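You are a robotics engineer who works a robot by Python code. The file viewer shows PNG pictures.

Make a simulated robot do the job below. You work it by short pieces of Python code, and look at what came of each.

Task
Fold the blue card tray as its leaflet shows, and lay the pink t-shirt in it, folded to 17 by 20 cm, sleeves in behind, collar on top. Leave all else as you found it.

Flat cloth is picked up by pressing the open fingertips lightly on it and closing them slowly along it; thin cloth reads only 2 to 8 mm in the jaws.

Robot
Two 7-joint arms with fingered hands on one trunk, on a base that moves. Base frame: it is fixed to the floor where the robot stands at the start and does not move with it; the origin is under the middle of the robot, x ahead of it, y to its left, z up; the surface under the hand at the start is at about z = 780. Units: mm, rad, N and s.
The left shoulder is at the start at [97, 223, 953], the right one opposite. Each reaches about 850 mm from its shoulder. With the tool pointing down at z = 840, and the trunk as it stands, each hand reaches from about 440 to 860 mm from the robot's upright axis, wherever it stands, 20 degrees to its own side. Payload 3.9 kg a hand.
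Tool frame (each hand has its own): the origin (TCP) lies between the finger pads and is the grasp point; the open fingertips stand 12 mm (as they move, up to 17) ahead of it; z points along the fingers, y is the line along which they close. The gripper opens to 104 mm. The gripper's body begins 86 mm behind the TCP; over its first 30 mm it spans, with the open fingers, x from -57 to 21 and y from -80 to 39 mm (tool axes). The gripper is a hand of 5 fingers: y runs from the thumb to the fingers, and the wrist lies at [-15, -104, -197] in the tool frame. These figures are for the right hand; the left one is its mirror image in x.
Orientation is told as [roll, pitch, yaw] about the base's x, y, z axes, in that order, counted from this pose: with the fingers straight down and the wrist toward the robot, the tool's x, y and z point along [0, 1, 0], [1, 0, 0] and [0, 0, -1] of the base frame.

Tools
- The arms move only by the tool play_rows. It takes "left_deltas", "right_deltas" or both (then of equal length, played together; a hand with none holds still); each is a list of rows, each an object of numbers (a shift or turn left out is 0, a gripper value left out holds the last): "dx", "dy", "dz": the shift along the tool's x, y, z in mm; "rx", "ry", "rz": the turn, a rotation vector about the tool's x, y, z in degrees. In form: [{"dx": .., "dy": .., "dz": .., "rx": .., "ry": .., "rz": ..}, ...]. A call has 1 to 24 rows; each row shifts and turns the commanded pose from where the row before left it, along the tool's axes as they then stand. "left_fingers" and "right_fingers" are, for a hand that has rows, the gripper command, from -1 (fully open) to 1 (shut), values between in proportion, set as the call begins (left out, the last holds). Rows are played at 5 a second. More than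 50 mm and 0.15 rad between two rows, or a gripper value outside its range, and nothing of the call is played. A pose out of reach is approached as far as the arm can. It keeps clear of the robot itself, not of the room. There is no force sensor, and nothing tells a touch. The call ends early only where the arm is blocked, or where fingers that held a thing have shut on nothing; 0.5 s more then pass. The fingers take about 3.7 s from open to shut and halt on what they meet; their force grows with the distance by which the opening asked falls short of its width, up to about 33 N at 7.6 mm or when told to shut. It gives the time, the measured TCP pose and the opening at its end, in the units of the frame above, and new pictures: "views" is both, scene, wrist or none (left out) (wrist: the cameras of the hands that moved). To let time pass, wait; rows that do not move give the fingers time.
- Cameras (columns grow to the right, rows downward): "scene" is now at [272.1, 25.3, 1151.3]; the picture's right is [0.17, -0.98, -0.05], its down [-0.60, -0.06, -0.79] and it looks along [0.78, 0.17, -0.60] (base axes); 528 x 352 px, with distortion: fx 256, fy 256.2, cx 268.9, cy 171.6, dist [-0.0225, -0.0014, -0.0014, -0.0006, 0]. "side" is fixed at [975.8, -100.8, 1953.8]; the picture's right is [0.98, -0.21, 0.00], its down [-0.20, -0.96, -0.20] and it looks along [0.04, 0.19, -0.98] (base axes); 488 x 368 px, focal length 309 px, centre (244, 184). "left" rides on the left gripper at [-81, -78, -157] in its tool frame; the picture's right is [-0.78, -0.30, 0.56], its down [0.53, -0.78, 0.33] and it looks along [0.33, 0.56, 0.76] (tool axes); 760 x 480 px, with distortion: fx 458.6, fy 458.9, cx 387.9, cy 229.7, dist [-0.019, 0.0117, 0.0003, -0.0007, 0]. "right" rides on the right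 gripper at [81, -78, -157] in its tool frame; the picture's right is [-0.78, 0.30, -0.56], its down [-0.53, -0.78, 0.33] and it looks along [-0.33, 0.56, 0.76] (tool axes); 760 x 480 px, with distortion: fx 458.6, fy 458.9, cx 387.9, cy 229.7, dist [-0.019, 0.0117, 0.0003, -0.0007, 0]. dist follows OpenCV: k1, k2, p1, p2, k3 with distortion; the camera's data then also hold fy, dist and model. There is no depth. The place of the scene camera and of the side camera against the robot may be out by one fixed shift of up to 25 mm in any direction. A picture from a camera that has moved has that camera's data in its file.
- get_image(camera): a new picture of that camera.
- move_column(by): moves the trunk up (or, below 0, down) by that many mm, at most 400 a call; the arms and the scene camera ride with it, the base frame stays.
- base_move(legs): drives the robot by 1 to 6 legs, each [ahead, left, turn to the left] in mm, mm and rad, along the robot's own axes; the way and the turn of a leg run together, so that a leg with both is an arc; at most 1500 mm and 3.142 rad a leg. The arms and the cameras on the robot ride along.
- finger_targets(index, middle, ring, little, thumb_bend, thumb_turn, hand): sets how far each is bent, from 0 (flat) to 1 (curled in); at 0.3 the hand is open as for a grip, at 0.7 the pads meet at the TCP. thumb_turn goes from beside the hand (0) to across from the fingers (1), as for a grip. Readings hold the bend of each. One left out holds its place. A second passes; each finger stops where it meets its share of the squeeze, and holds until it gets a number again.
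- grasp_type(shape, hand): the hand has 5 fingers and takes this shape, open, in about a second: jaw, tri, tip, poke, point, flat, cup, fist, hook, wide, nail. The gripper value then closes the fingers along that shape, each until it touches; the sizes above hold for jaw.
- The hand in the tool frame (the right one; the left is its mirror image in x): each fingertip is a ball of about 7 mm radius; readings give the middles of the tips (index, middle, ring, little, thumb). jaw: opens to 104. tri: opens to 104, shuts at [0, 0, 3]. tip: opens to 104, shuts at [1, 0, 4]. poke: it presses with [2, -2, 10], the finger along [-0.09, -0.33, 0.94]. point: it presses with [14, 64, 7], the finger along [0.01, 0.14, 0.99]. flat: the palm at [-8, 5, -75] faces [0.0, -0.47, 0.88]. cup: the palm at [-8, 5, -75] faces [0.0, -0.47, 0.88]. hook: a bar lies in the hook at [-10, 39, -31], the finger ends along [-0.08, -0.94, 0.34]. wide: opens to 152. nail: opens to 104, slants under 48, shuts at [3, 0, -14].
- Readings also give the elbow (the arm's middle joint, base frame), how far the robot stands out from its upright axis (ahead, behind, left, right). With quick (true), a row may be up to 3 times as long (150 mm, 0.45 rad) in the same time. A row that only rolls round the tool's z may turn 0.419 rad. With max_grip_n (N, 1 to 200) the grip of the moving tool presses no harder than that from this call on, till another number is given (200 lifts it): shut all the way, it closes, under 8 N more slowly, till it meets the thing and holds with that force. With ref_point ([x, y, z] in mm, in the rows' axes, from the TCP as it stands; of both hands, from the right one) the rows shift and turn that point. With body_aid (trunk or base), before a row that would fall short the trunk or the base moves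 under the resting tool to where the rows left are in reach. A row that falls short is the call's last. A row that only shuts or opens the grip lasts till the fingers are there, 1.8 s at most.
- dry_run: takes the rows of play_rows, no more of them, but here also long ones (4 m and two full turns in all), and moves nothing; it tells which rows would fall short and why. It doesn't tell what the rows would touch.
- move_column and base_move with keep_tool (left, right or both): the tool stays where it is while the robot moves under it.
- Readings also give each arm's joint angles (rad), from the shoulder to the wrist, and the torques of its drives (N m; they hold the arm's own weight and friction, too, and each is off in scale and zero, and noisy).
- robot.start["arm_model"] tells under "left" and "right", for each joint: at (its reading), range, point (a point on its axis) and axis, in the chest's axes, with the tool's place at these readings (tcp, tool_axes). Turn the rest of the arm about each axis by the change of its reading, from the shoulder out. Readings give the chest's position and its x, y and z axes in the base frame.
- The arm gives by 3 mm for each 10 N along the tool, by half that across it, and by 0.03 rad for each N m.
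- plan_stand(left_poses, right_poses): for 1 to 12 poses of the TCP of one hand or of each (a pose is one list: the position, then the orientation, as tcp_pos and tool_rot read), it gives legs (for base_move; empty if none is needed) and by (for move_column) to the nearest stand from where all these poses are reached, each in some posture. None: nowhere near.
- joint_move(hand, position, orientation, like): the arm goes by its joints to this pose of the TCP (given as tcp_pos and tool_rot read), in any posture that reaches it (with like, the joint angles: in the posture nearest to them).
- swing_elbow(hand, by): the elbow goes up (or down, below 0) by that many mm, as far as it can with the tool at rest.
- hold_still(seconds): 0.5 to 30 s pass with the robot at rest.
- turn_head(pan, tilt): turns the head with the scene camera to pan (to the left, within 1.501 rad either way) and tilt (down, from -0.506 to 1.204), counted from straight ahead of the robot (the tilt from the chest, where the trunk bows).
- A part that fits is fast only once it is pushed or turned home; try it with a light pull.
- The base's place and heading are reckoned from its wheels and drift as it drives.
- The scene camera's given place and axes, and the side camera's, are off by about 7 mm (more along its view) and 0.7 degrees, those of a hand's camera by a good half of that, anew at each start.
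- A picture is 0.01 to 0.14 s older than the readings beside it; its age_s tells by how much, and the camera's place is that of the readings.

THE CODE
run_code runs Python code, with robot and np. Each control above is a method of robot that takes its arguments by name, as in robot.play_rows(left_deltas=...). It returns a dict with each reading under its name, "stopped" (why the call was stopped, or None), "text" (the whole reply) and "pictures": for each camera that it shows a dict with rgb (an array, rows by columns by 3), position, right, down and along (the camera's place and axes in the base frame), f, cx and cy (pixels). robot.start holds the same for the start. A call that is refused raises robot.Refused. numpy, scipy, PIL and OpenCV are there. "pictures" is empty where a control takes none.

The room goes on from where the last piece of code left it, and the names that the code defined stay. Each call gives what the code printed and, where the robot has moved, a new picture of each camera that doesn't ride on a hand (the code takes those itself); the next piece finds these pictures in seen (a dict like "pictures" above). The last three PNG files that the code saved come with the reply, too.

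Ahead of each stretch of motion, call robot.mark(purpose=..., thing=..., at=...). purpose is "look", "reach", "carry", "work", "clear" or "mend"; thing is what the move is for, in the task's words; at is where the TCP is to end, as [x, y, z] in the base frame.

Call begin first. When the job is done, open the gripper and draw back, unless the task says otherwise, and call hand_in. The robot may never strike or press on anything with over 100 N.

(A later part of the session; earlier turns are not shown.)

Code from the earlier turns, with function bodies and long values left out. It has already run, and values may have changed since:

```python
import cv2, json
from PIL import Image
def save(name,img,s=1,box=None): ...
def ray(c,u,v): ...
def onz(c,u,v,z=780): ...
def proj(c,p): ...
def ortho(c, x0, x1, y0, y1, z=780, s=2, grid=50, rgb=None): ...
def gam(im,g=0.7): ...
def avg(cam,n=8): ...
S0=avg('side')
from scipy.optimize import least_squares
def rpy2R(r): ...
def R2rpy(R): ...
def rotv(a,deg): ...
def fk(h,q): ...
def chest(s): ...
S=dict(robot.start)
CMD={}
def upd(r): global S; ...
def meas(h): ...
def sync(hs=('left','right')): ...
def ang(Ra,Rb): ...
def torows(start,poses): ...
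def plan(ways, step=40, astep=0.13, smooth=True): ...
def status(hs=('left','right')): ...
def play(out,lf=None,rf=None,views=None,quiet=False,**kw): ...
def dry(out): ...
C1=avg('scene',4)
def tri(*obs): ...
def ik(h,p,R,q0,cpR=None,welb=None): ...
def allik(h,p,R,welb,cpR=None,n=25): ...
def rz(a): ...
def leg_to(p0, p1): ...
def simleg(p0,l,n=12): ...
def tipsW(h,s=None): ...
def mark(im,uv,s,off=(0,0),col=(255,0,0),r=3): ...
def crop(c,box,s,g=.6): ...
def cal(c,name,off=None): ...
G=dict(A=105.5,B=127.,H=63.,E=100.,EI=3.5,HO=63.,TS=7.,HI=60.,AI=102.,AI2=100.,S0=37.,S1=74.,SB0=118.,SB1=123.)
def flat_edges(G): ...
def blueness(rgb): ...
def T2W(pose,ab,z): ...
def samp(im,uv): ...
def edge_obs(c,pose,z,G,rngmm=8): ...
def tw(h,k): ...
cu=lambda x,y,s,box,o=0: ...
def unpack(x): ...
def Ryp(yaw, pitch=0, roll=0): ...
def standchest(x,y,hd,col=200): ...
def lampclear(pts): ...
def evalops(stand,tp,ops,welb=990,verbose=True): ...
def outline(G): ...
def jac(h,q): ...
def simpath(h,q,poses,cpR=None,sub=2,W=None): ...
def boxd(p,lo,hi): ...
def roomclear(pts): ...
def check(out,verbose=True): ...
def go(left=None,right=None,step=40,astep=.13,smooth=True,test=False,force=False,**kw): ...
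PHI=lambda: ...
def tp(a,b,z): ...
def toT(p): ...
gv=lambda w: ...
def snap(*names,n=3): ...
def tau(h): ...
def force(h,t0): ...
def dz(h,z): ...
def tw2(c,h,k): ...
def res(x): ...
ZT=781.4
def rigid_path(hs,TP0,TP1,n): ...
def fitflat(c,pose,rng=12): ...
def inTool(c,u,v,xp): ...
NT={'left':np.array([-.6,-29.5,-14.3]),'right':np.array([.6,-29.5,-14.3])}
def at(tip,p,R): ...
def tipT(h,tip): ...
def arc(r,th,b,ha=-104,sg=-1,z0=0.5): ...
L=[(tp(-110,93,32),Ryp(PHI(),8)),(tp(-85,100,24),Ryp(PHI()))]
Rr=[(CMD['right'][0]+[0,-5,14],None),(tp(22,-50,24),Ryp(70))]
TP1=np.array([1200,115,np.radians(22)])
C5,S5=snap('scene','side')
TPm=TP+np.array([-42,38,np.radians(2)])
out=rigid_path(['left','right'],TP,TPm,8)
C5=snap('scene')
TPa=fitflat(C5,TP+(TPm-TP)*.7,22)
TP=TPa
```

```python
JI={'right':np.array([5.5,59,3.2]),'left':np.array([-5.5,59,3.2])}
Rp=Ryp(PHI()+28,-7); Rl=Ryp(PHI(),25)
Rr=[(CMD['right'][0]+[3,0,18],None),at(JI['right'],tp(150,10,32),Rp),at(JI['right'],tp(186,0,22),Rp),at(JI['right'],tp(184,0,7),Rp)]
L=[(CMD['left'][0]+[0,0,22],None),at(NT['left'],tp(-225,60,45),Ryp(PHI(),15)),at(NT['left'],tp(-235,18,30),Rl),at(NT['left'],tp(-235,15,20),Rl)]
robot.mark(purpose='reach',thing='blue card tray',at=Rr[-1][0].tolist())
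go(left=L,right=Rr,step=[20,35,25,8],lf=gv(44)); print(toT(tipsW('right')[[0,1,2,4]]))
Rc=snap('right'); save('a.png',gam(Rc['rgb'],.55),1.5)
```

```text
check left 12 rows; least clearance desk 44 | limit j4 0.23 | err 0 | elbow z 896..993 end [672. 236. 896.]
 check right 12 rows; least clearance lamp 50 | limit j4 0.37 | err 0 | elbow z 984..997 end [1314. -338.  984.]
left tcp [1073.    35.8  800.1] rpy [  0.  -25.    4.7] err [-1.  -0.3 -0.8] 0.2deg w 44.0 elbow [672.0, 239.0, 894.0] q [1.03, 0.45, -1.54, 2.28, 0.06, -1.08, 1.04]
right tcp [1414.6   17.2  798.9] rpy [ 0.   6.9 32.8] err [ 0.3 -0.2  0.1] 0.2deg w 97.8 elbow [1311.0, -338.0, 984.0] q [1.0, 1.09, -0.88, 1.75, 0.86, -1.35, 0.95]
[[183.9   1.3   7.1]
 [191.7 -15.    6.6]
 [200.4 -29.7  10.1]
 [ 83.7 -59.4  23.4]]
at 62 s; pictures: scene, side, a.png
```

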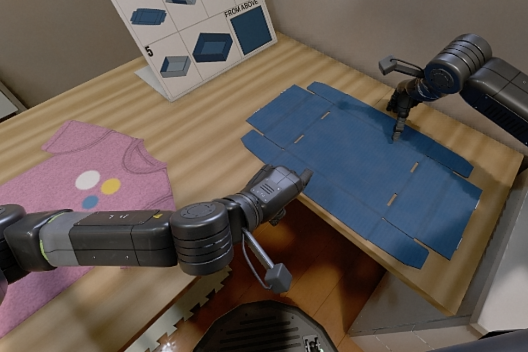

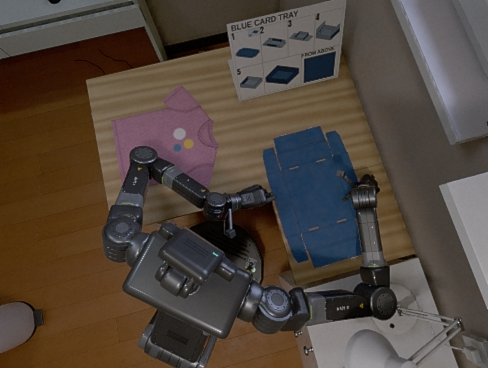

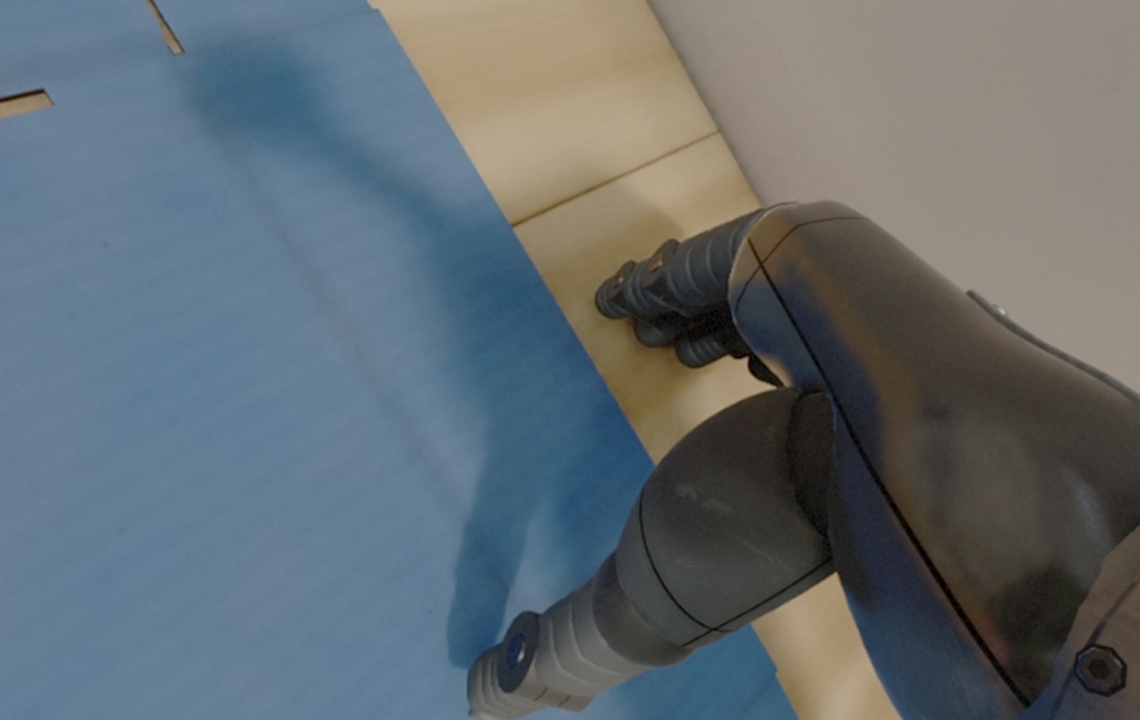

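```python
way=[at(JI['right'],tp(178,0,5.6),Rp),at(JI['right'],tp(128,3,5.6),Rp)]
robot.mark(purpose='carry',thing='blue card tray',at=way[-1][0].tolist())
go(right=way,step=[7,9]); print(toT(tipsW('right')[[0,1,2,4]]))
C5,Lc=snap('scene','left'); TPa=fitflat(C5,TP+[-42,-3,0],22); save('a.png',gam(Lc['rgb'],.55),1.5)
```

```text
check right 7 rows; least clearance pole 59 | limit j6 0.56 | err 0 | elbow z 977..981 end [1311. -342.  977.]
right tcp [1359.9   15.5  798.7] rpy [-0.1  6.4 32.7] err [ 1.6 -0.1  1.3] 0.6deg w 95.5 elbow [1310.0, -343.0, 984.0] q [0.99, 1.11, -0.92, 1.94, 0.81, -1.43, 1.12]
[[128.6   3.3   7.5]
 [137.1 -12.    6.9]
 [145.8 -26.8  10.5]
 [ 27.3 -57.2  23.8]]
fit 102 [1244.2   28.2] 4.71 deg rms 0.33
at 65 s; pictures: scene, side, a.png
```

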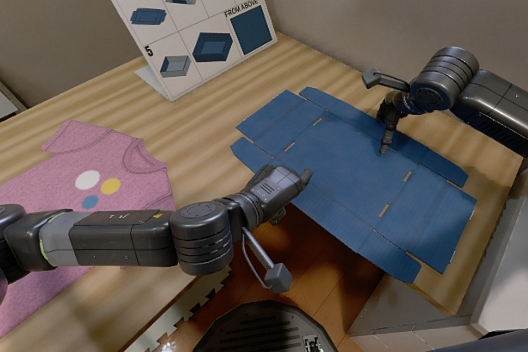

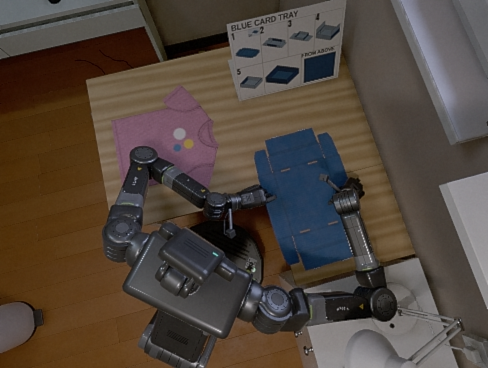

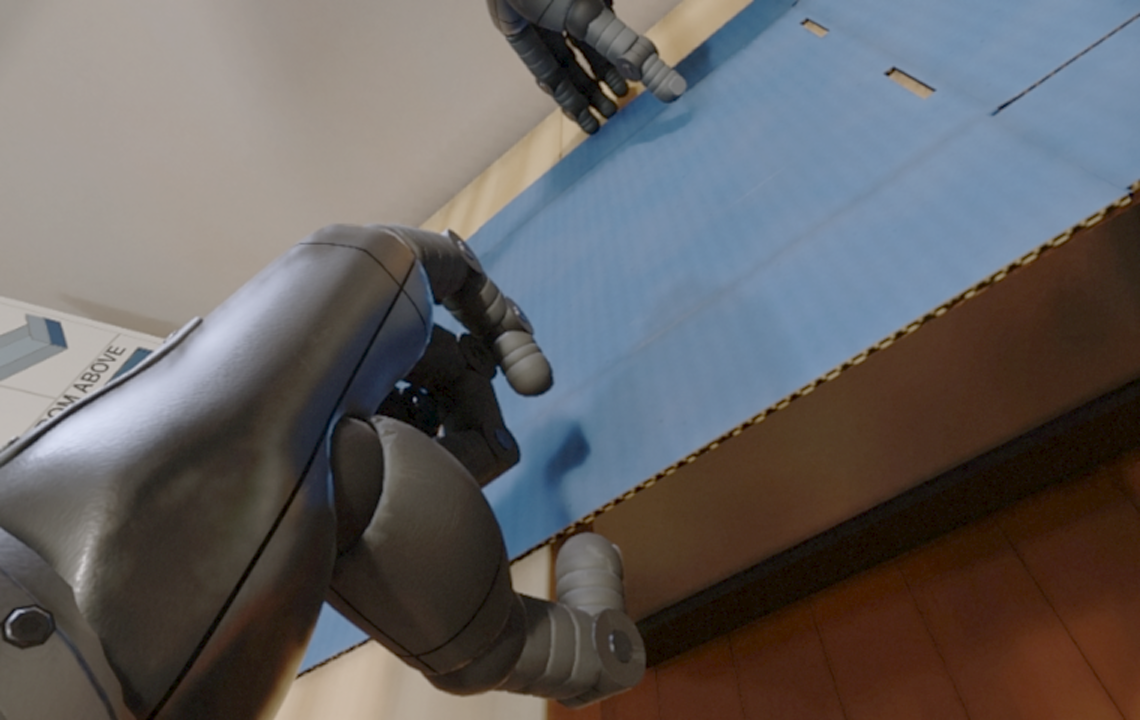

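```python
TP=TPa; Rl=Ryp(PHI(),25); Rh=Ryp(PHI()+72)
Rr=[(CMD['right'][0]+[-10,0,18],None),(tp(45,0,28),Rh),(tp(42,0,9),Rh)]
L=[at(NT['left'],tp(-198,18,5),Rl),at(NT['left'],tp(-185,15,-10),Rl),at(NT['left'],tp(-158,15,-10),Rl)]
robot.mark(purpose='reach',thing='blue card tray',at=L[-1][0].tolist())
go(left=L,right=Rr,step=[20,30,9])
def wallpt(r,th,b,off=8.5,ha=-104,sg=-1):
    t=np.radians(th); return tp(ha+sg*(r*np.cos(t)+off*np.sin(t)),b,1+r*np.sin(t)-off*np.cos(t))
t0=tau('left')
way=[at(NT['left'],wallpt(54,th,15),Rl) for th in (6,14,24,35,45)]
robot.mark(purpose='work',thing='blue card tray',at=way[-1][0].tolist())
go(left=way,step=12); print(force('left',t0)); status(['right'])
Lc,C5=snap('left','scene'); save('a.png',gam(Lc['rgb'],.55),1.5); save('b.png',gam(C5['rgb']),4,(180,50,500,300))
```

```text
check left 11 rows; least clearance desk 27 | limit j4 0.26 | err 0 | elbow z 880..891 end [704. 223. 883.]
 check right 11 rows; least clearance lamp 51 | limit j4 0.43 | err 0 | elbow z 983..997 end [1308. -375.  991.]
left tcp [1117.7   32.4  770.1] rpy [  0.1 -25.    4.7] err [-0.4 -1.  -0.8] 0.1deg w 44.0 elbow [703.0, 223.9, 882.0] q [1.01, 0.34, -1.55, 2.08, 0.02, -0.99, 1.04]
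right tcp [1286.4   31.9  793.4] rpy [-0.2 -1.  76.7] err [0.3 0.3 3. ] 1.0deg w 94.8 elbow [1304.0, -377.0, 994.0] q [0.88, 1.21, -0.93, 2.07, 0.98, -0.97, 0.48]
 check left 5 rows; least clearance desk 35 | limit j4 0.39 | err 0 | elbow z 888..906 end [723. 232. 906.]
left tcp [1124.4   33.6  812. ] rpy [  0.1 -25.1   4.7] err [-3.5 -0.6 -2.1] 0.1deg w 44.8 elbow [721.0, 233.0, 903.0] q [1.1, 0.31, -1.51, 2.12, 0.14, -1.07, 1.02]
[-9.  -0.6 -1.7]
right tcp [1286.6   32.2  798.5] rpy [-0.3  0.  76.5] err [0.5 0.6 8.1] 0.4deg w 93.0 elbow [1305.0, -374.0, 995.0] q [0.9, 1.2, -0.93, 2.07, 1.0, -1.01, 0.47]
at 70 s; pictures: scene, side, a.png, b.png
```

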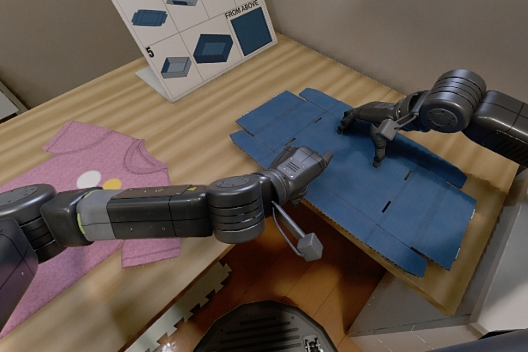

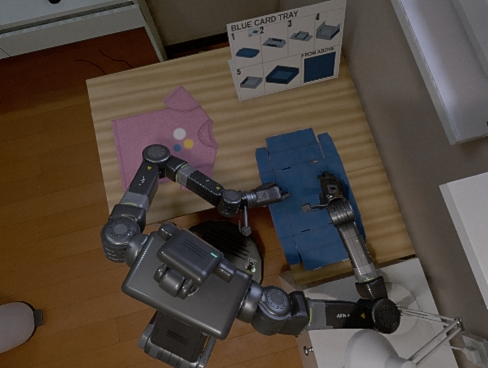

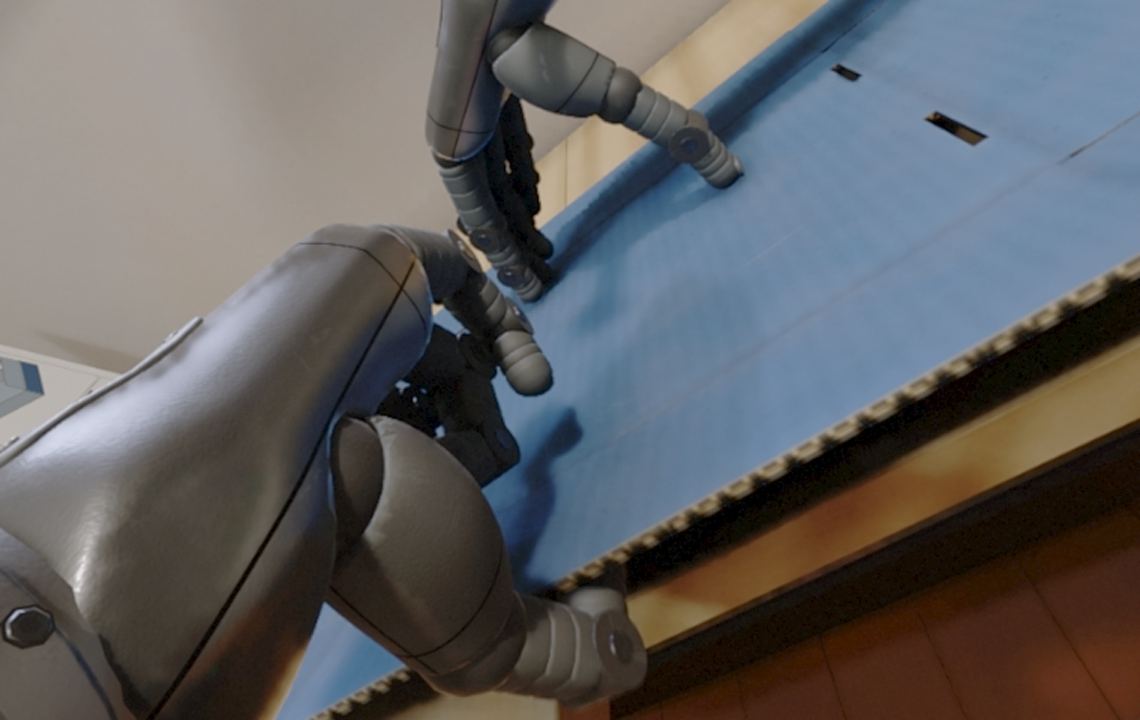

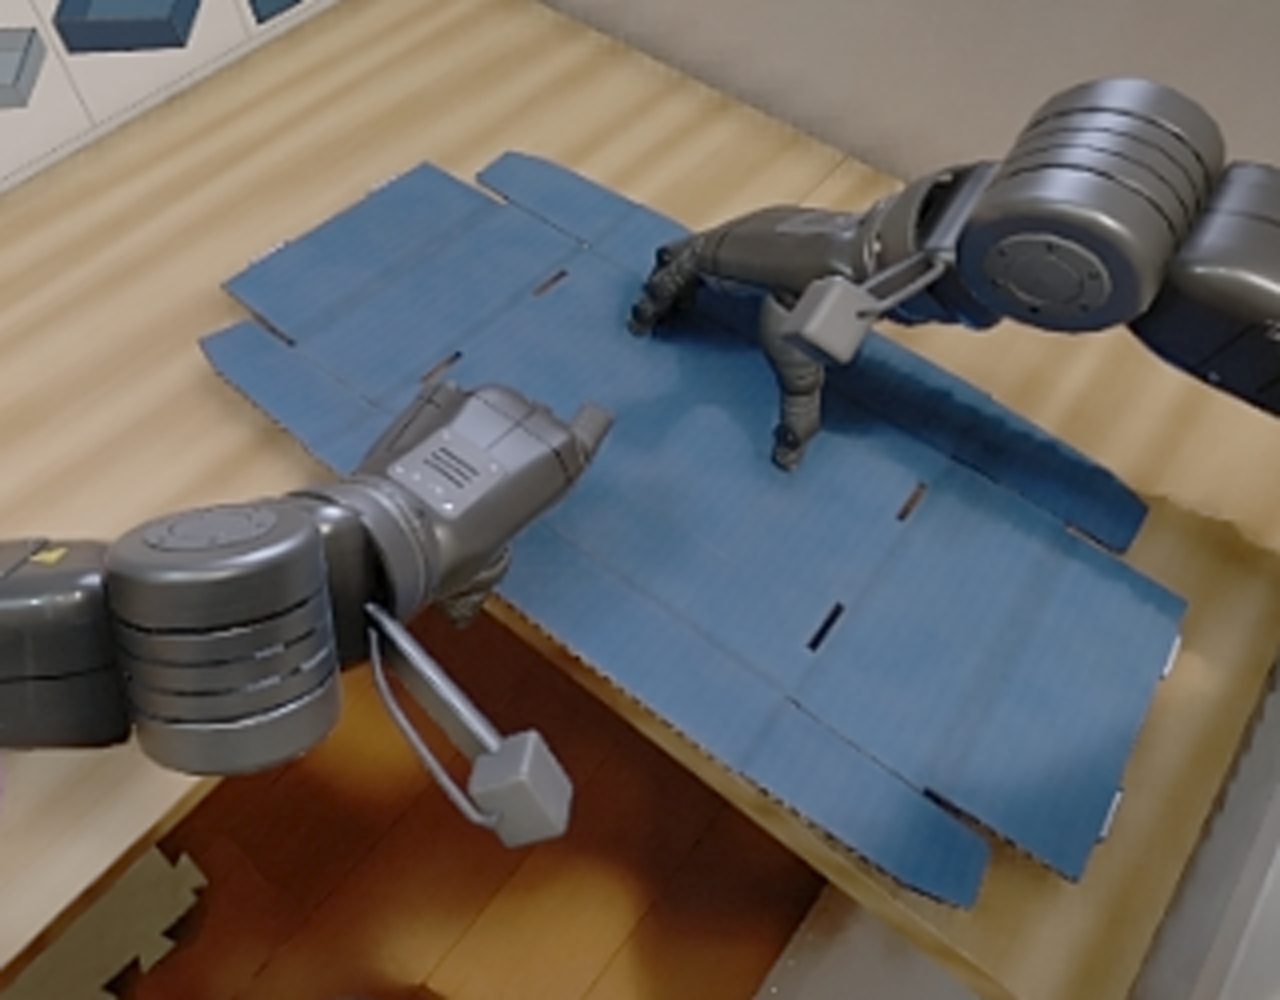

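```python
ST=dict(x=TP[0],y=TP[1],z=1.5,yaw=PHI(),ta=0.,tb=0.,sN=0.,sF=0.,eNL=0.,eNR=0.,eFL=0.,eFR=0.,oL=0.,oR=0.,tL=0.,tR=0.,iL=0.,iR=0.)
def hinge(P,o,ax,deg): return (P-o)@rotv(ax,deg).T+o
def place(panel,ab,st):
    # ab: flat coordinates; returns world points
    A,B=G['A'],G['B']; P=np.c_[np.atleast_2d(np.array(ab,float)),np.zeros(len(np.atleast_2d(ab)))]
    k=panel[0]
    if k=='e':
        sa=1 if panel[1]=='F' else -1; sb=1 if panel[2]=='L' else -1
        P=hinge(P,np.array([0,sb*(B-G['EI']),0]),[sb,0,0],st[panel]); panel='s'+panel[1]; k='s'
    if k=='s':
        sa=1 if panel[1]=='F' else -1; P=hinge(P,np.array([sa*A,0,0]),[0,-sa,0],st[panel])
    if k in'oti':
        e=panel[1]; sb=1 if e=='L' else -1
        if k=='i': P=hinge(P,np.array([0,sb*(B+G['HO']+G['TS']),0]),[sb,0,0],st['i'+e])
        if k in'it': P=hinge(P,np.array([0,sb*(B+G['HO']),0]),[sb,0,0],st['t'+e])
        P=hinge(P,np.array([0,sb*B,0]),[sb,0,0],st['o'+e])
    R=rotv([0,0,1],st['yaw'])@rotv([0,1,0],st['tb'])@rotv([1,0,0],st['ta'])
    return P@R.T+[st['x'],st['y'],ZT+st['z']]
def polys():
    A,B,H,E,EI,HO,TS,HI=[G[k] for k in'A B H E EI HO TS HI'.split()]; b0=B-EI; L=B+HO+TS+HI; d={'b':np.array([(A,B),(-A,B),(-A,-B),(A,-B)])}
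    for n,sa in(('F',1),('N',-1)):
        d['s'+n]=np.array([(A,b0),(A+H,b0),(A+H,-b0),(A,-b0)])*[sa,1]
        for m,sb in(('L',1),('R',-1)): d['e'+n+m]=np.array([(A+2,b0),(A+H-2,b0),(A+56,b0+74),(A+45,b0+E),(A+4,b0+E)])*[sa,sb]
    for m,sb in(('L',1),('R',-1)):
        d['o'+m]=np.array([(A+1,B),(A+1,B+HO),(-A-1,B+HO),(-A-1,B)])*[1,sb]
        d['i'+m]=np.array([(102,B+HO+TS),(100,L),(-100,L),(-102,B+HO+TS)])*[1,sb]
    return d
def feat(name):
    # slotNL, eNL0..4 (polygon corner), sN0..3, oL0..3, iL0..3, b0..3
    if name.startswith('slot'): return 'b',(55.4*(1 if name[4]=='F' else -1),121.5*(1 if name[5]=='L' else -1))
    return name[:-1],polys()[name[:-1]][int(name[-1])]
def fpos(name,st=None): p,ab=feat(name); return place(p,ab,st or ST)[0]
def overlay(c,st=None,s=3,box=None,g=.6,lab=False):
    st=st or ST; box=box or (0,0,c['rgb'].shape[1],c['rgb'].shape[0]); im=crop(c,box,s,g)
    for n,pg in polys().items():
        W=place(n,pg,st)
        for i in range(len(W)):
            uv,z=proj(c,np.linspace(W[i],W[(i+1)%len(W)],8))
            if z.min()>20 and np.abs(uv).max()<2000: cv2.polylines(im,[((uv-box[:2]+.5)*s).round().astype(np.int32)],False,(255,60,0) if n[0] in'bs' else ((255,255,0) if n[0]=='e' else (0,255,0)),1)
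    return im
def fit(obs,free,st=None,prior=None):
    # obs: list of (cam, s, box, {feature:(x,y)})
    st=dict(st or ST); x0=np.array([st[k] for k in free])
    def f(x):
        t=dict(st); t.update(zip(free,x)); r=[]
        for c,s,box,o in obs:
            for n,uv in o.items(): r.append(proj(c,fpos(n,t))[0][0]-(np.array(uv)/s+box[:2]-.5))
        r.append((x-x0)/100)
        if prior: r.append([(t[k]-v)/sg for k,(v,sg) in prior.items()])
        return np.concatenate(r)
    so=least_squares(f,x0,loss='soft_l1'); st.update(zip(free,map(float,so.x))); print({k:round(st[k],1) for k in free},'rms px %.2f'%np.sqrt(np.mean(so.fun**2))); return st
o={'iL2':(222,287),'iL1':(427,163),'eNL3':(199,343),'eFL4':(476,177),'eFL3':(508,151),'slotFL':(549,283),'slotNL':(441,367),'slotFR':(911,501),'slotNR':(826,626),
   'iR2':(1077,881),'iR1':(1188,604),'eNR3':(973,908),'eNR4':(990,851),'eFR4':(1122,552),'eFR3':(1148,510)}
st=fit([(C5,4,(180,50),o),(Lc,1.5,(0,0),{'slotFR':(846,73),'slotNR':(955,128)})],['x','y','z','yaw','ta','tb','sN','sF'])
Image.fromarray(overlay(C5,st,4,(180,50,500,300))).save('a.png'); Image.fromarray(overlay(Lc,st,1.5)).save('b.png')
print(toT([fpos(n,st) for n in('sN0','sN1','sN2','sF0','sF1','sF2')]),toT(tipsW('left')[4]))
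```

```text
{'x': 1243.5, 'y': 28.1, 'z': 12.9, 'yaw': 4.5, 'ta': -0.0, 'tb': 6.1, 'sN': 13.0, 'sF': 3.8} rms px 0.53
[[-103.7  123.4   23.8]
 [-163.3  123.6   44.4]
 [-164.  -122.6   44.5]
 [ 103.1  122.8    1.9]
 [ 166.   122.6   -0.6]
 [ 165.3 -123.6   -0.5]] [[-151.9   14.5   29.7]]
at 70 s; pictures: a.png, b.png
```

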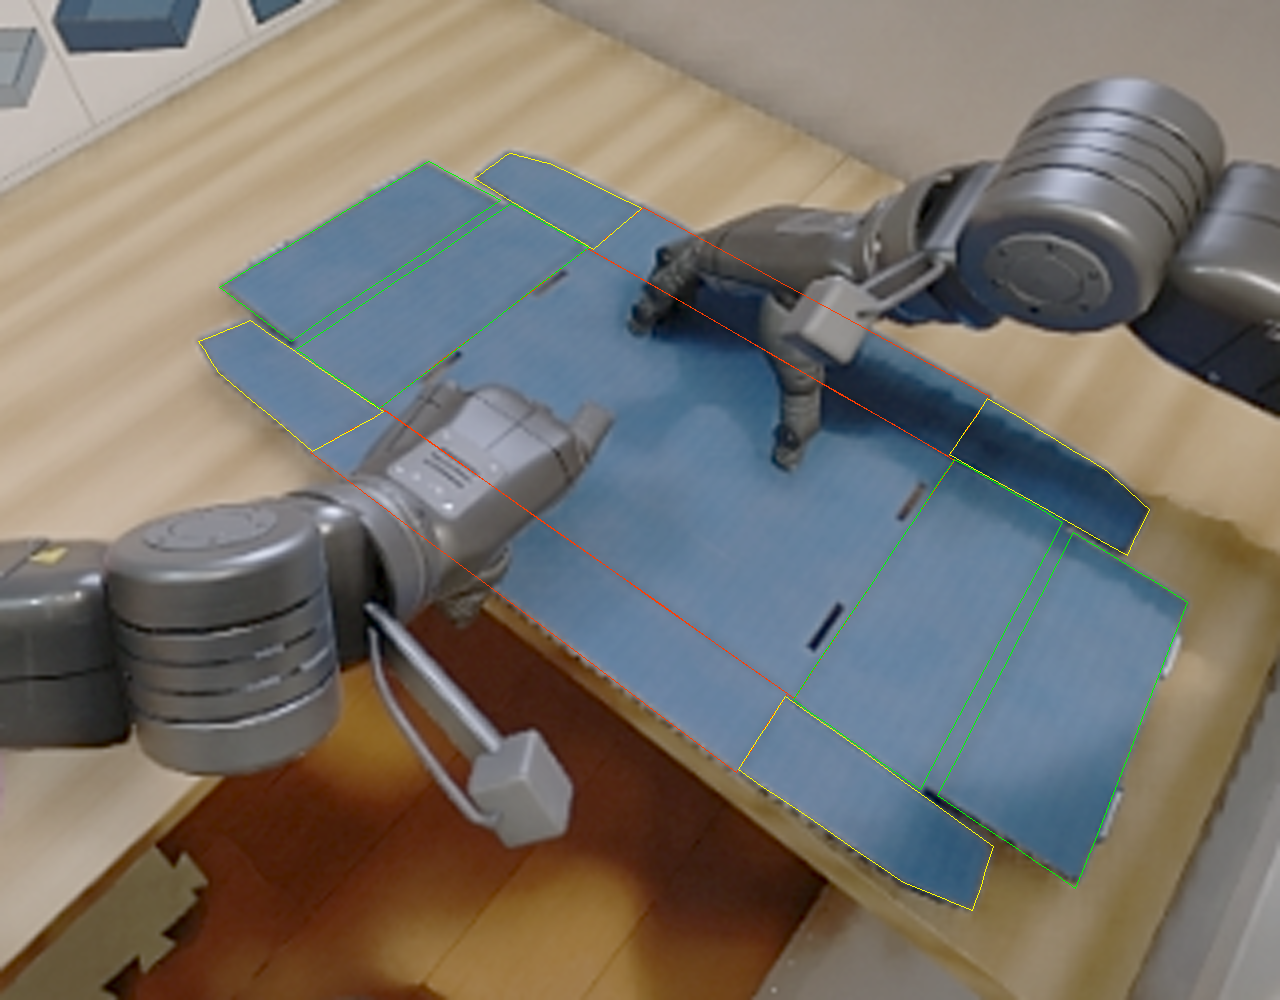

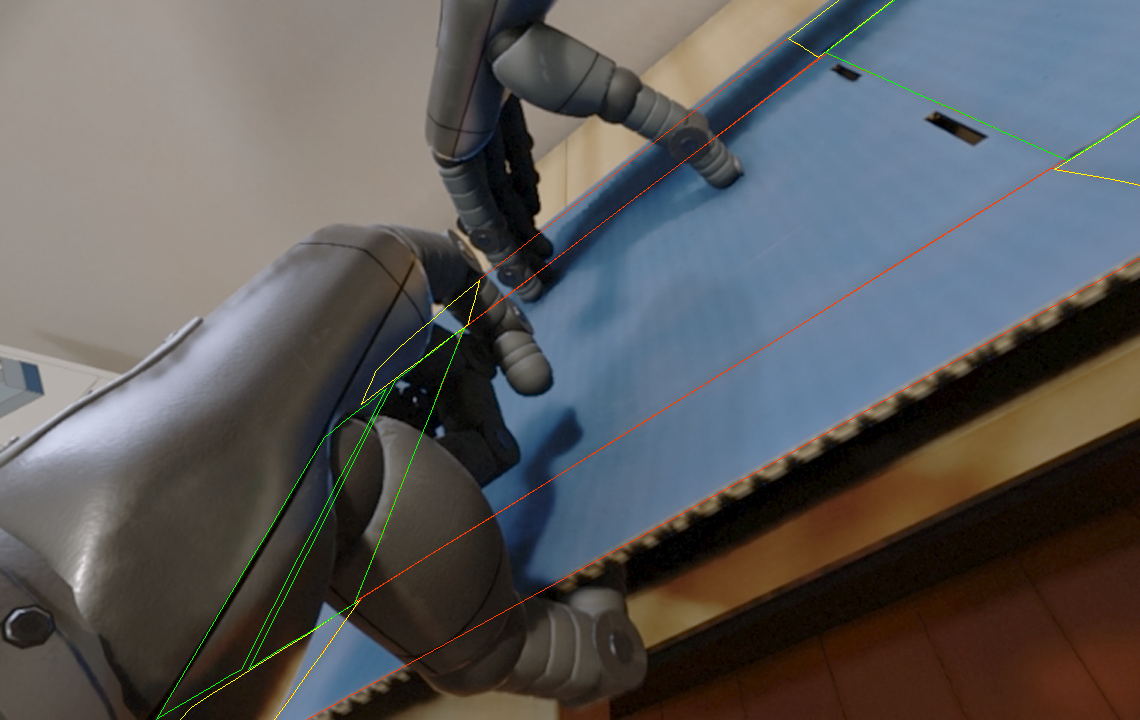

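```python
Rh=Ryp(PHI()+95)
robot.mark(purpose='work',thing='blue card tray',at=tp(-18,-62,8).tolist())
go(right=[(tp(40,-3,36),None),(tp(-18,-62,50),Rh)],step=[14,14],rf=gv(50)); print(S['right_fingertips'],toT(tipsW('right')))
C5=snap('scene'); Image.fromarray(overlay(C5,st,4,(180,50,500,300))).save('a.png')
```

```text
check right 8 rows; least clearance lamp 19 | limit j4 0.26 | err 0 | elbow z 996..1049 end [1293. -436. 1049.]
right tcp [1232.   -36.   830.6] rpy [-0.2 -0.3 99.7] err [ 0.6 -0.9 -0.8] 0.3deg w 49.2 elbow [1291.0, -438.0, 1054.0] q [0.86, 1.47, -0.89, 2.26, 1.41, -0.85, -0.01]
[[6.3, 32.3, 4.1], [-10.6, 32.6, 3.6], [-26.6, 32.7, 1.0], [-42.9, 35.3, -12.0], [-0.9, -31.8, 3.1]] [[-26.5 -31.3  45.2]
 [ -9.7 -29.5  45.8]
 [  6.2 -28.1  48.4]
 [ 22.2 -24.1  61.5]
 [-13.8 -94.5  45.9]]
at 73 s; pictures: scene, side, a.png
```

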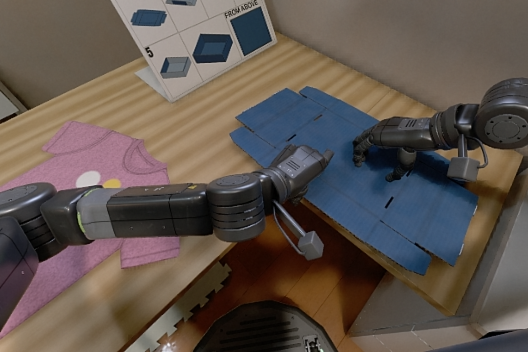

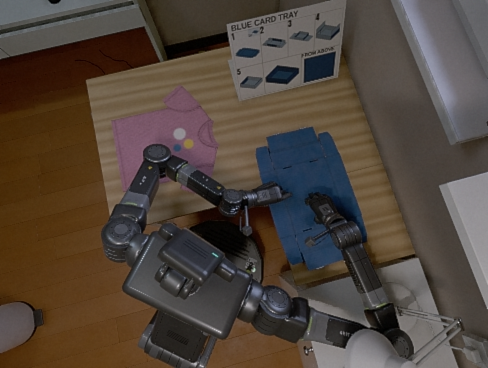

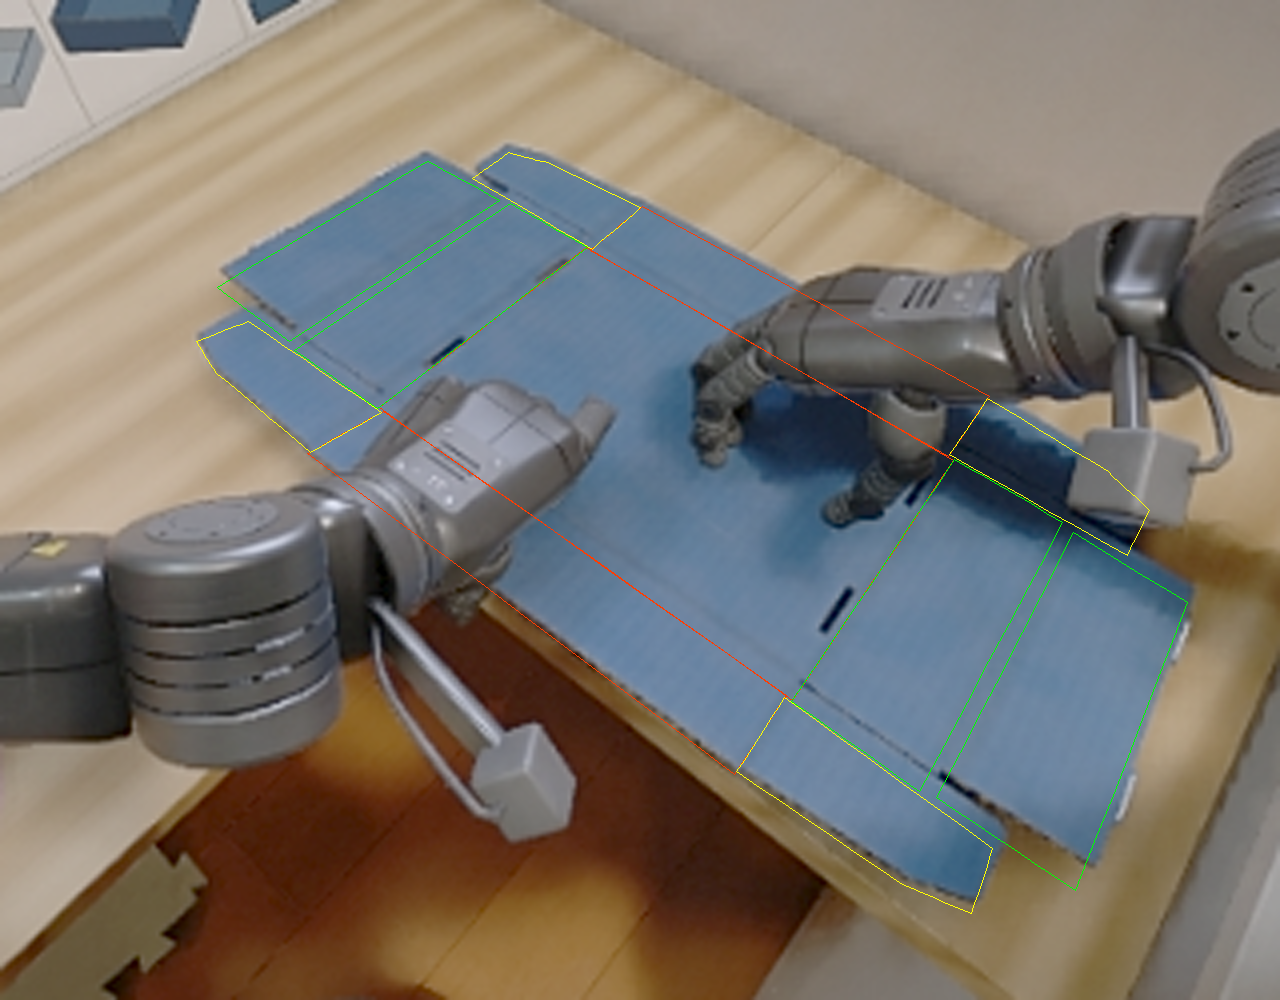

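```python
o={'iL2':(220,270),'iL1':(425,152),'eNL3':(198,337),'eFL4':(476,168),'eFL3':(505,144),'slotFL':(551,270),'slotNL':(447,351),'slotNR':(837,610),
   'iR2':(1093,866),'iR1':(1196,587),'eNR3':(979,900),'eNR4':(1004,836)}
st=fit([(C5,4,(180,50),o)],['x','y','z','yaw','ta','tb','sN','sF'],st,prior={'ta':(0,.3)})
print(toT([fpos(n,st) for n in('sN0','sN1','sN2','sF0','sF1','sF2')]),toT(tipsW('left')[4]))
r=upd(robot.swing_elbow(hand='right',by=-70)); sync(['right']); status(['right'])
```

```text
{'x': 1248.3, 'y': 30.2, 'z': 20.7, 'yaw': 4.9, 'ta': -0.0, 'tb': 7.2, 'sN': 2.1, 'sF': 2.2} rms px 0.51
[[ -99.4  124.4   33.7]
 [-161.5  124.2   44. ]
 [-160.6 -122.    44. ]
 [ 107.   125.1    7.6]
 [ 169.7  125.4    2.1]
 [ 170.6 -120.8    2.1]] [[-150.7   14.6   32.4]]
right tcp [1231.9  -36.   831. ] rpy [-0.1 -0.2 99.6] err [0. 0. 0.] 0.0deg w 49.2 elbow [1275.0, -436.0, 982.0] q [0.27, 1.26, -0.17, 2.27, 1.35, -1.1, -0.07]
at 74 s; pictures: scene, side
```

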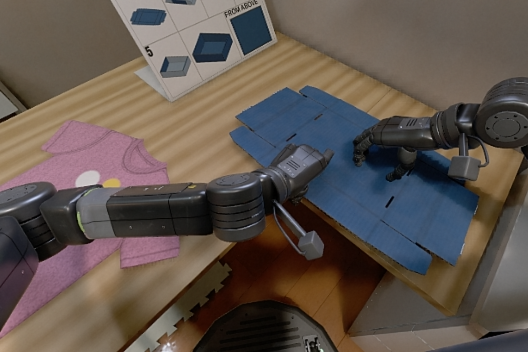

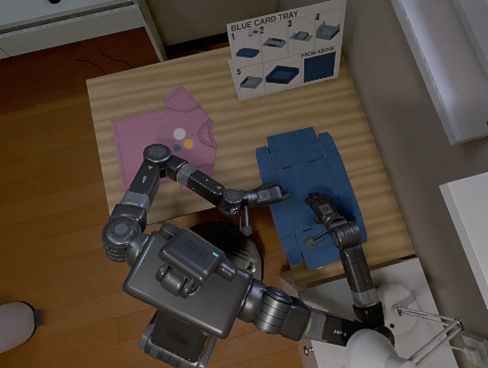

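```python
TP=np.array([1247.5,30,np.radians(4.9)]); Rh=Ryp(PHI()+95)
robot.mark(purpose='work',thing='blue card tray',at=tp(-38,-62,7).tolist())
go(right=[(tp(-38,-62,42),Rh),(tp(-38,-62,7),Rh)],left=[at(NT['left'],tp(-149,16,31),Rl),at(NT['left'],wallpt(53,45,20),Rl)],step=[12,6]); print(force('left',t0))
Lc,C5=snap('left','scene'); ST.update(x=TP[0],y=TP[1],yaw=PHI(),sN=42.)
Image.fromarray(overlay(C5,ST,4,(180,50,500,300))).save('a.png'); Image.fromarray(overlay(Lc,ST,1.5)).save('b.png')
```

```text
check left 8 rows; least clearance desk 53 | limit j4 0.40 | err 0 | elbow z 906..908 end [723. 234. 908.]
 check right 8 rows; least clearance books -5 | limit j4 0.21 | err 0 | elbow z 954..970 end [1269. -436.  954.]
 check left 8 rows; least clearance desk 53 | limit j4 0.40 | err 0 | elbow z 906..908 end [723. 234. 908.]
 check right 8 rows; least clearance books -5 | limit j4 0.21 | err 0 | elbow z 954..970 end [1269. -436.  954.]
Traceback (most recent call last):
  File "code39", line 3, in <module>
    go(right=[(tp(-38,-62,42),Rh),(tp(-38,-62,7),Rh)],left=[at(NT['left'],tp(-149,16,31),Rl),at(NT['left'],wallpt(53,45,20),Rl)],step=[12,6]); print(force('left',t0))
    ~~^^^^^^^^^^^^^^^^^^^^^^^^^^^^^^^^^^^^^^^^^^^^^^^^^^^^^^^^^^^^^^^^^^^^^^^^^^^^^^^^^^^^^^^^^^^^^^^^^^^^^^^^^^^^^^^^^^^^^^^^^^^^^^^^^^^^^^^
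  File "code20", line 26, in go
    if not ok and not force: check(out); raise RuntimeError('check failed')
                                         ^^^^^^^^^^^^^^^^^^^^^^^^^^^^^^^^^^
RuntimeError: check failed
at 74 s; pictures: none, as the robot has not moved
```

```python
C1c=cal(C1,'scene')
for n,uv,z in(('front-left bottom',(1365,665),815),('back-left bottom',(1290,600),815),('front right bottom',(1482,668),815),('top back-left',(1323,546),895),('top front-left',(1388,601),895)):
    print(n,onz(C1c,uv[0]/3,uv[1]/3,z))
b=onz(C1c,1482/3,668/3,815); o_,d_=ray(C1c,1494/3,608/3); print('top z',(o_+d_*(b[0]-o_[0])/d_[0]))
print('drawer corner',onz(C1c,1163/3,660/3,815))
```

```text
front-left bottom [1143.7 -568.   815. ]
back-left bottom [1335.9 -540.9  815. ]
front right bottom [1160.3 -725.4  815. ]
top back-left [1378.8 -589.9  895. ]
top front-left [1185.7 -596.8  895. ]
top z [1160.3 -713.5  907. ]
drawer corner [1112.7 -294.1  815. ]
at 74 s; pictures: none, as the robot has not moved
```

```python
def roomclear(pts):
    seg=np.vstack([np.linspace(pts[i],pts[j],8) for i,j in((1,3),(3,4),(4,5))])
    d=dict(lamp=lampclear(pts),drawer=boxd(seg,[1110,-1200,0],[1600,-285,820]).min()-72,books=min(boxd(seg,[1135,-800,0],[1400,-540,875]).min(),boxd(seg,[1150,-800,0],[1400,-575,912]).min())-72,
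           desk=min(boxd(seg,[480,55,750],[1560,720,782]).min(),boxd(seg,[1100,-280,750],[1580,80,782]).min())-72,
           pole=boxd(seg,[1430,-500,800],[1540,-400,1150]).min()-72)
    lf=np.array([[x,462+150*t,782+265*t] for x in np.linspace(1058,1485,12) for t in np.linspace(0,1,8)])
    d['leaflet']=np.linalg.norm(seg[:,None]-lf[None],axis=2).min()-65
    return d
go(right=[(tp(-38,-62,42),Rh),(tp(-38,-62,7),Rh)],left=[at(NT['left'],tp(-149,16,31),Rl),at(NT['left'],wallpt(53,45,20),Rl)],step=[12,6]); print(force('left',t0))
Lc,C5=snap('left','scene'); ST.update(x=TP[0],y=TP[1],yaw=PHI(),sN=42.)
Image.fromarray(overlay(C5,ST,4,(180,50,500,300))).save('a.png'); Image.fromarray(overlay(Lc,ST,1.5)).save('b.png')
```

```text
check left 8 rows; least clearance desk 51 | limit j4 0.40 | err 0 | elbow z 906..908 end [723. 234. 908.]
 check right 8 rows; least clearance lamp 58 | limit j4 0.21 | err 0 | elbow z 954..970 end [1269. -436.  954.]
left tcp [1130.5   40.5  810.7] rpy [  0.1 -25.4   4.7] err [-1.  -0.1 -2.7] 0.4deg w 43.8 elbow [721.0, 235.0, 903.0] q [1.1, 0.31, -1.5, 2.1, 0.14, -1.04, 1.02]
right tcp [1214.   -33.3  795.3] rpy [  0.1  -0.6 100. ] err [-0.9  1.7  6.9] 0.6deg w 49.8 elbow [1268.0, -436.0, 962.0] q [0.21, 1.21, -0.24, 2.28, 1.23, -1.04, -0.05]
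[-1.6 -0.9 -6. ]
at 76 s; pictures: scene, side, a.png, b.png
```

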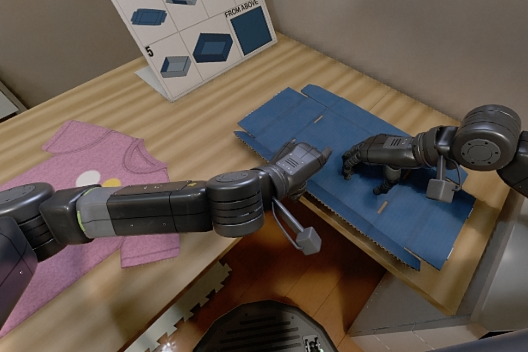

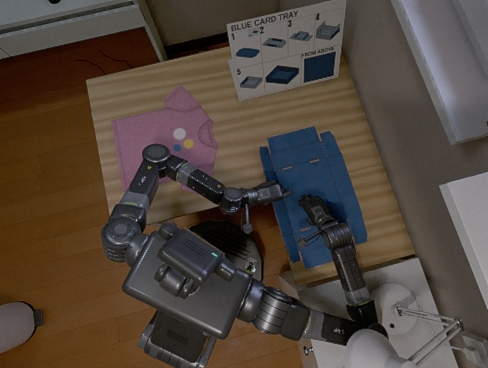

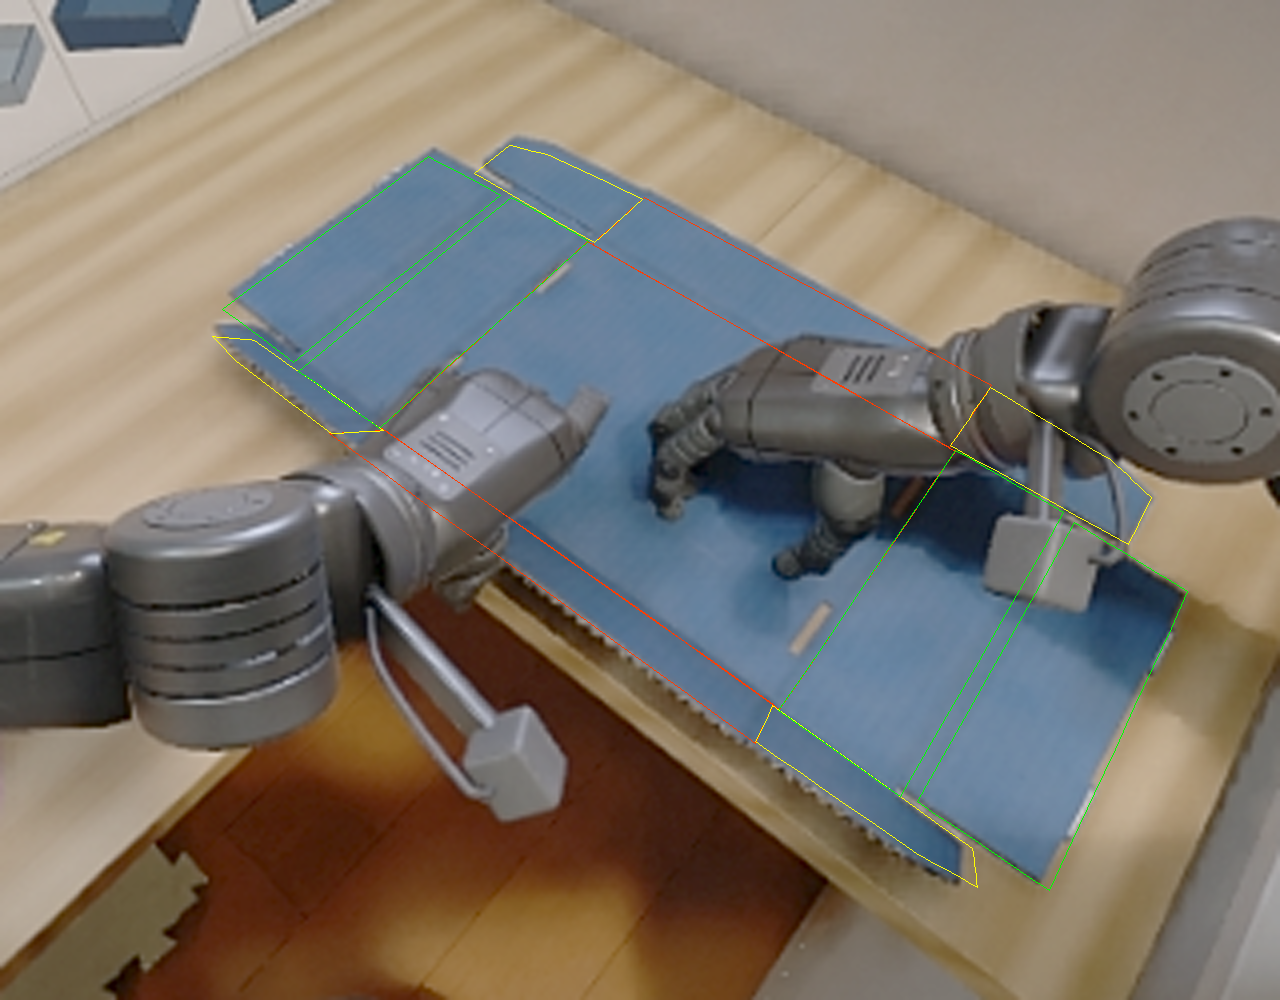

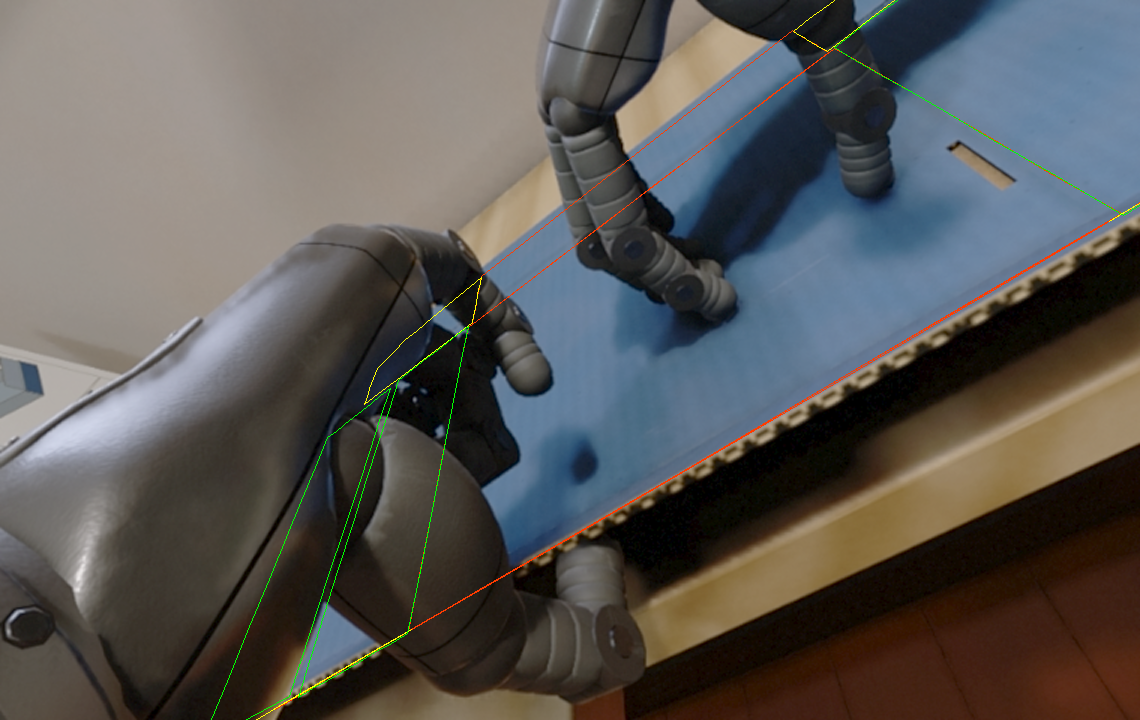

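```python
o={'iL2':(229,296),'iL1':(434,149),'eNL3':(213,326),'eFL3':(518,137),'slotFL':(554,277),'slotNR':(811,628),'iR2':(1041,881),'iR1':(1183,591),'eNR3':(959,882)}
ST=fit([(C5,4,(180,50),o),(Lc,1.5,(0,0),{'slotNR':(982,165)})],['x','y','yaw','sN'])
def setTP(): 
    global TP; TP=np.array([ST['x'],ST['y'],np.radians(ST['yaw'])])
setTP(); print(toT(tipsW('left')[4]),toT(tipsW('right')))
Rl=Ryp(PHI(),25)
ths=np.arange(48,121,9); way=[at(NT['left'],wallpt(52,th,15+(th-40)*.15),Ryp(PHI(),25-(th-40)*.15)) for th in ths]
robot.mark(purpose='work',thing='blue card tray',at=way[-1][0].tolist())
go(left=way,test=True)
go(left=way,step=12); print(force('left',t0),toT(tipsW('left')[4])); status(['right'])
Lc,C5=snap('left','scene'); ST.update(sN=115.)
Image.fromarray(overlay(C5,ST,4,(180,50,500,300))).save('a.png'); Image.fromarray(overlay(Lc,ST,1.5)).save('b.png')
```

```text
{'x': 1251.5, 'y': 32.7, 'yaw': 3.8, 'sN': 38.5} rms px 0.41
[[-153.2   14.2   28.2]] [[-51.5 -31.9  10.1]
 [-34.8 -29.8  10.6]
 [-18.9 -28.   13.2]
 [ -2.3 -24.5  25.8]
 [-37.5 -94.9  10.5]]
 check left 9 rows; least clearance desk 60 | limit j4 0.45 | err 0 | elbow z 915..963 end [798. 229. 963.]
dry: every row is in reach
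left fingertips at the last pose, as now bent (base frame): [[1221.0, 57.0, 844.0], [1181.0, 64.0, 869.0], [1175.0, 80.0, 876.0], [1172.0, 91.0, 883.0], [1164.0, 53.0, 832.0]]
 check left 9 rows; least clearance desk 60 | limit j4 0.45 | err 0 | elbow z 915..963 end [798. 229. 963.]
left tcp [1194.1   54.1  826.7] rpy [  0.  -13.3   3.6] err [-2.2 -2.6  2.3] 0.4deg w 43.8 elbow [797.0, 232.0, 962.0] q [1.32, 0.12, -1.46, 1.78, 0.59, -1.06, 0.86]
[-18.2  -3.9   4.5] [[-88.3  24.1  53.2]]
right tcp [1216.   -34.3  795. ] rpy [ -0.4  -0.1 100.1] err [1.1 0.7 6.6] 0.5deg w 52.2 elbow [1268.0, -435.0, 963.0] q [0.22, 1.21, -0.24, 2.28, 1.23, -1.05, -0.05]
at 79 s; pictures: scene, side, a.png, b.png
```

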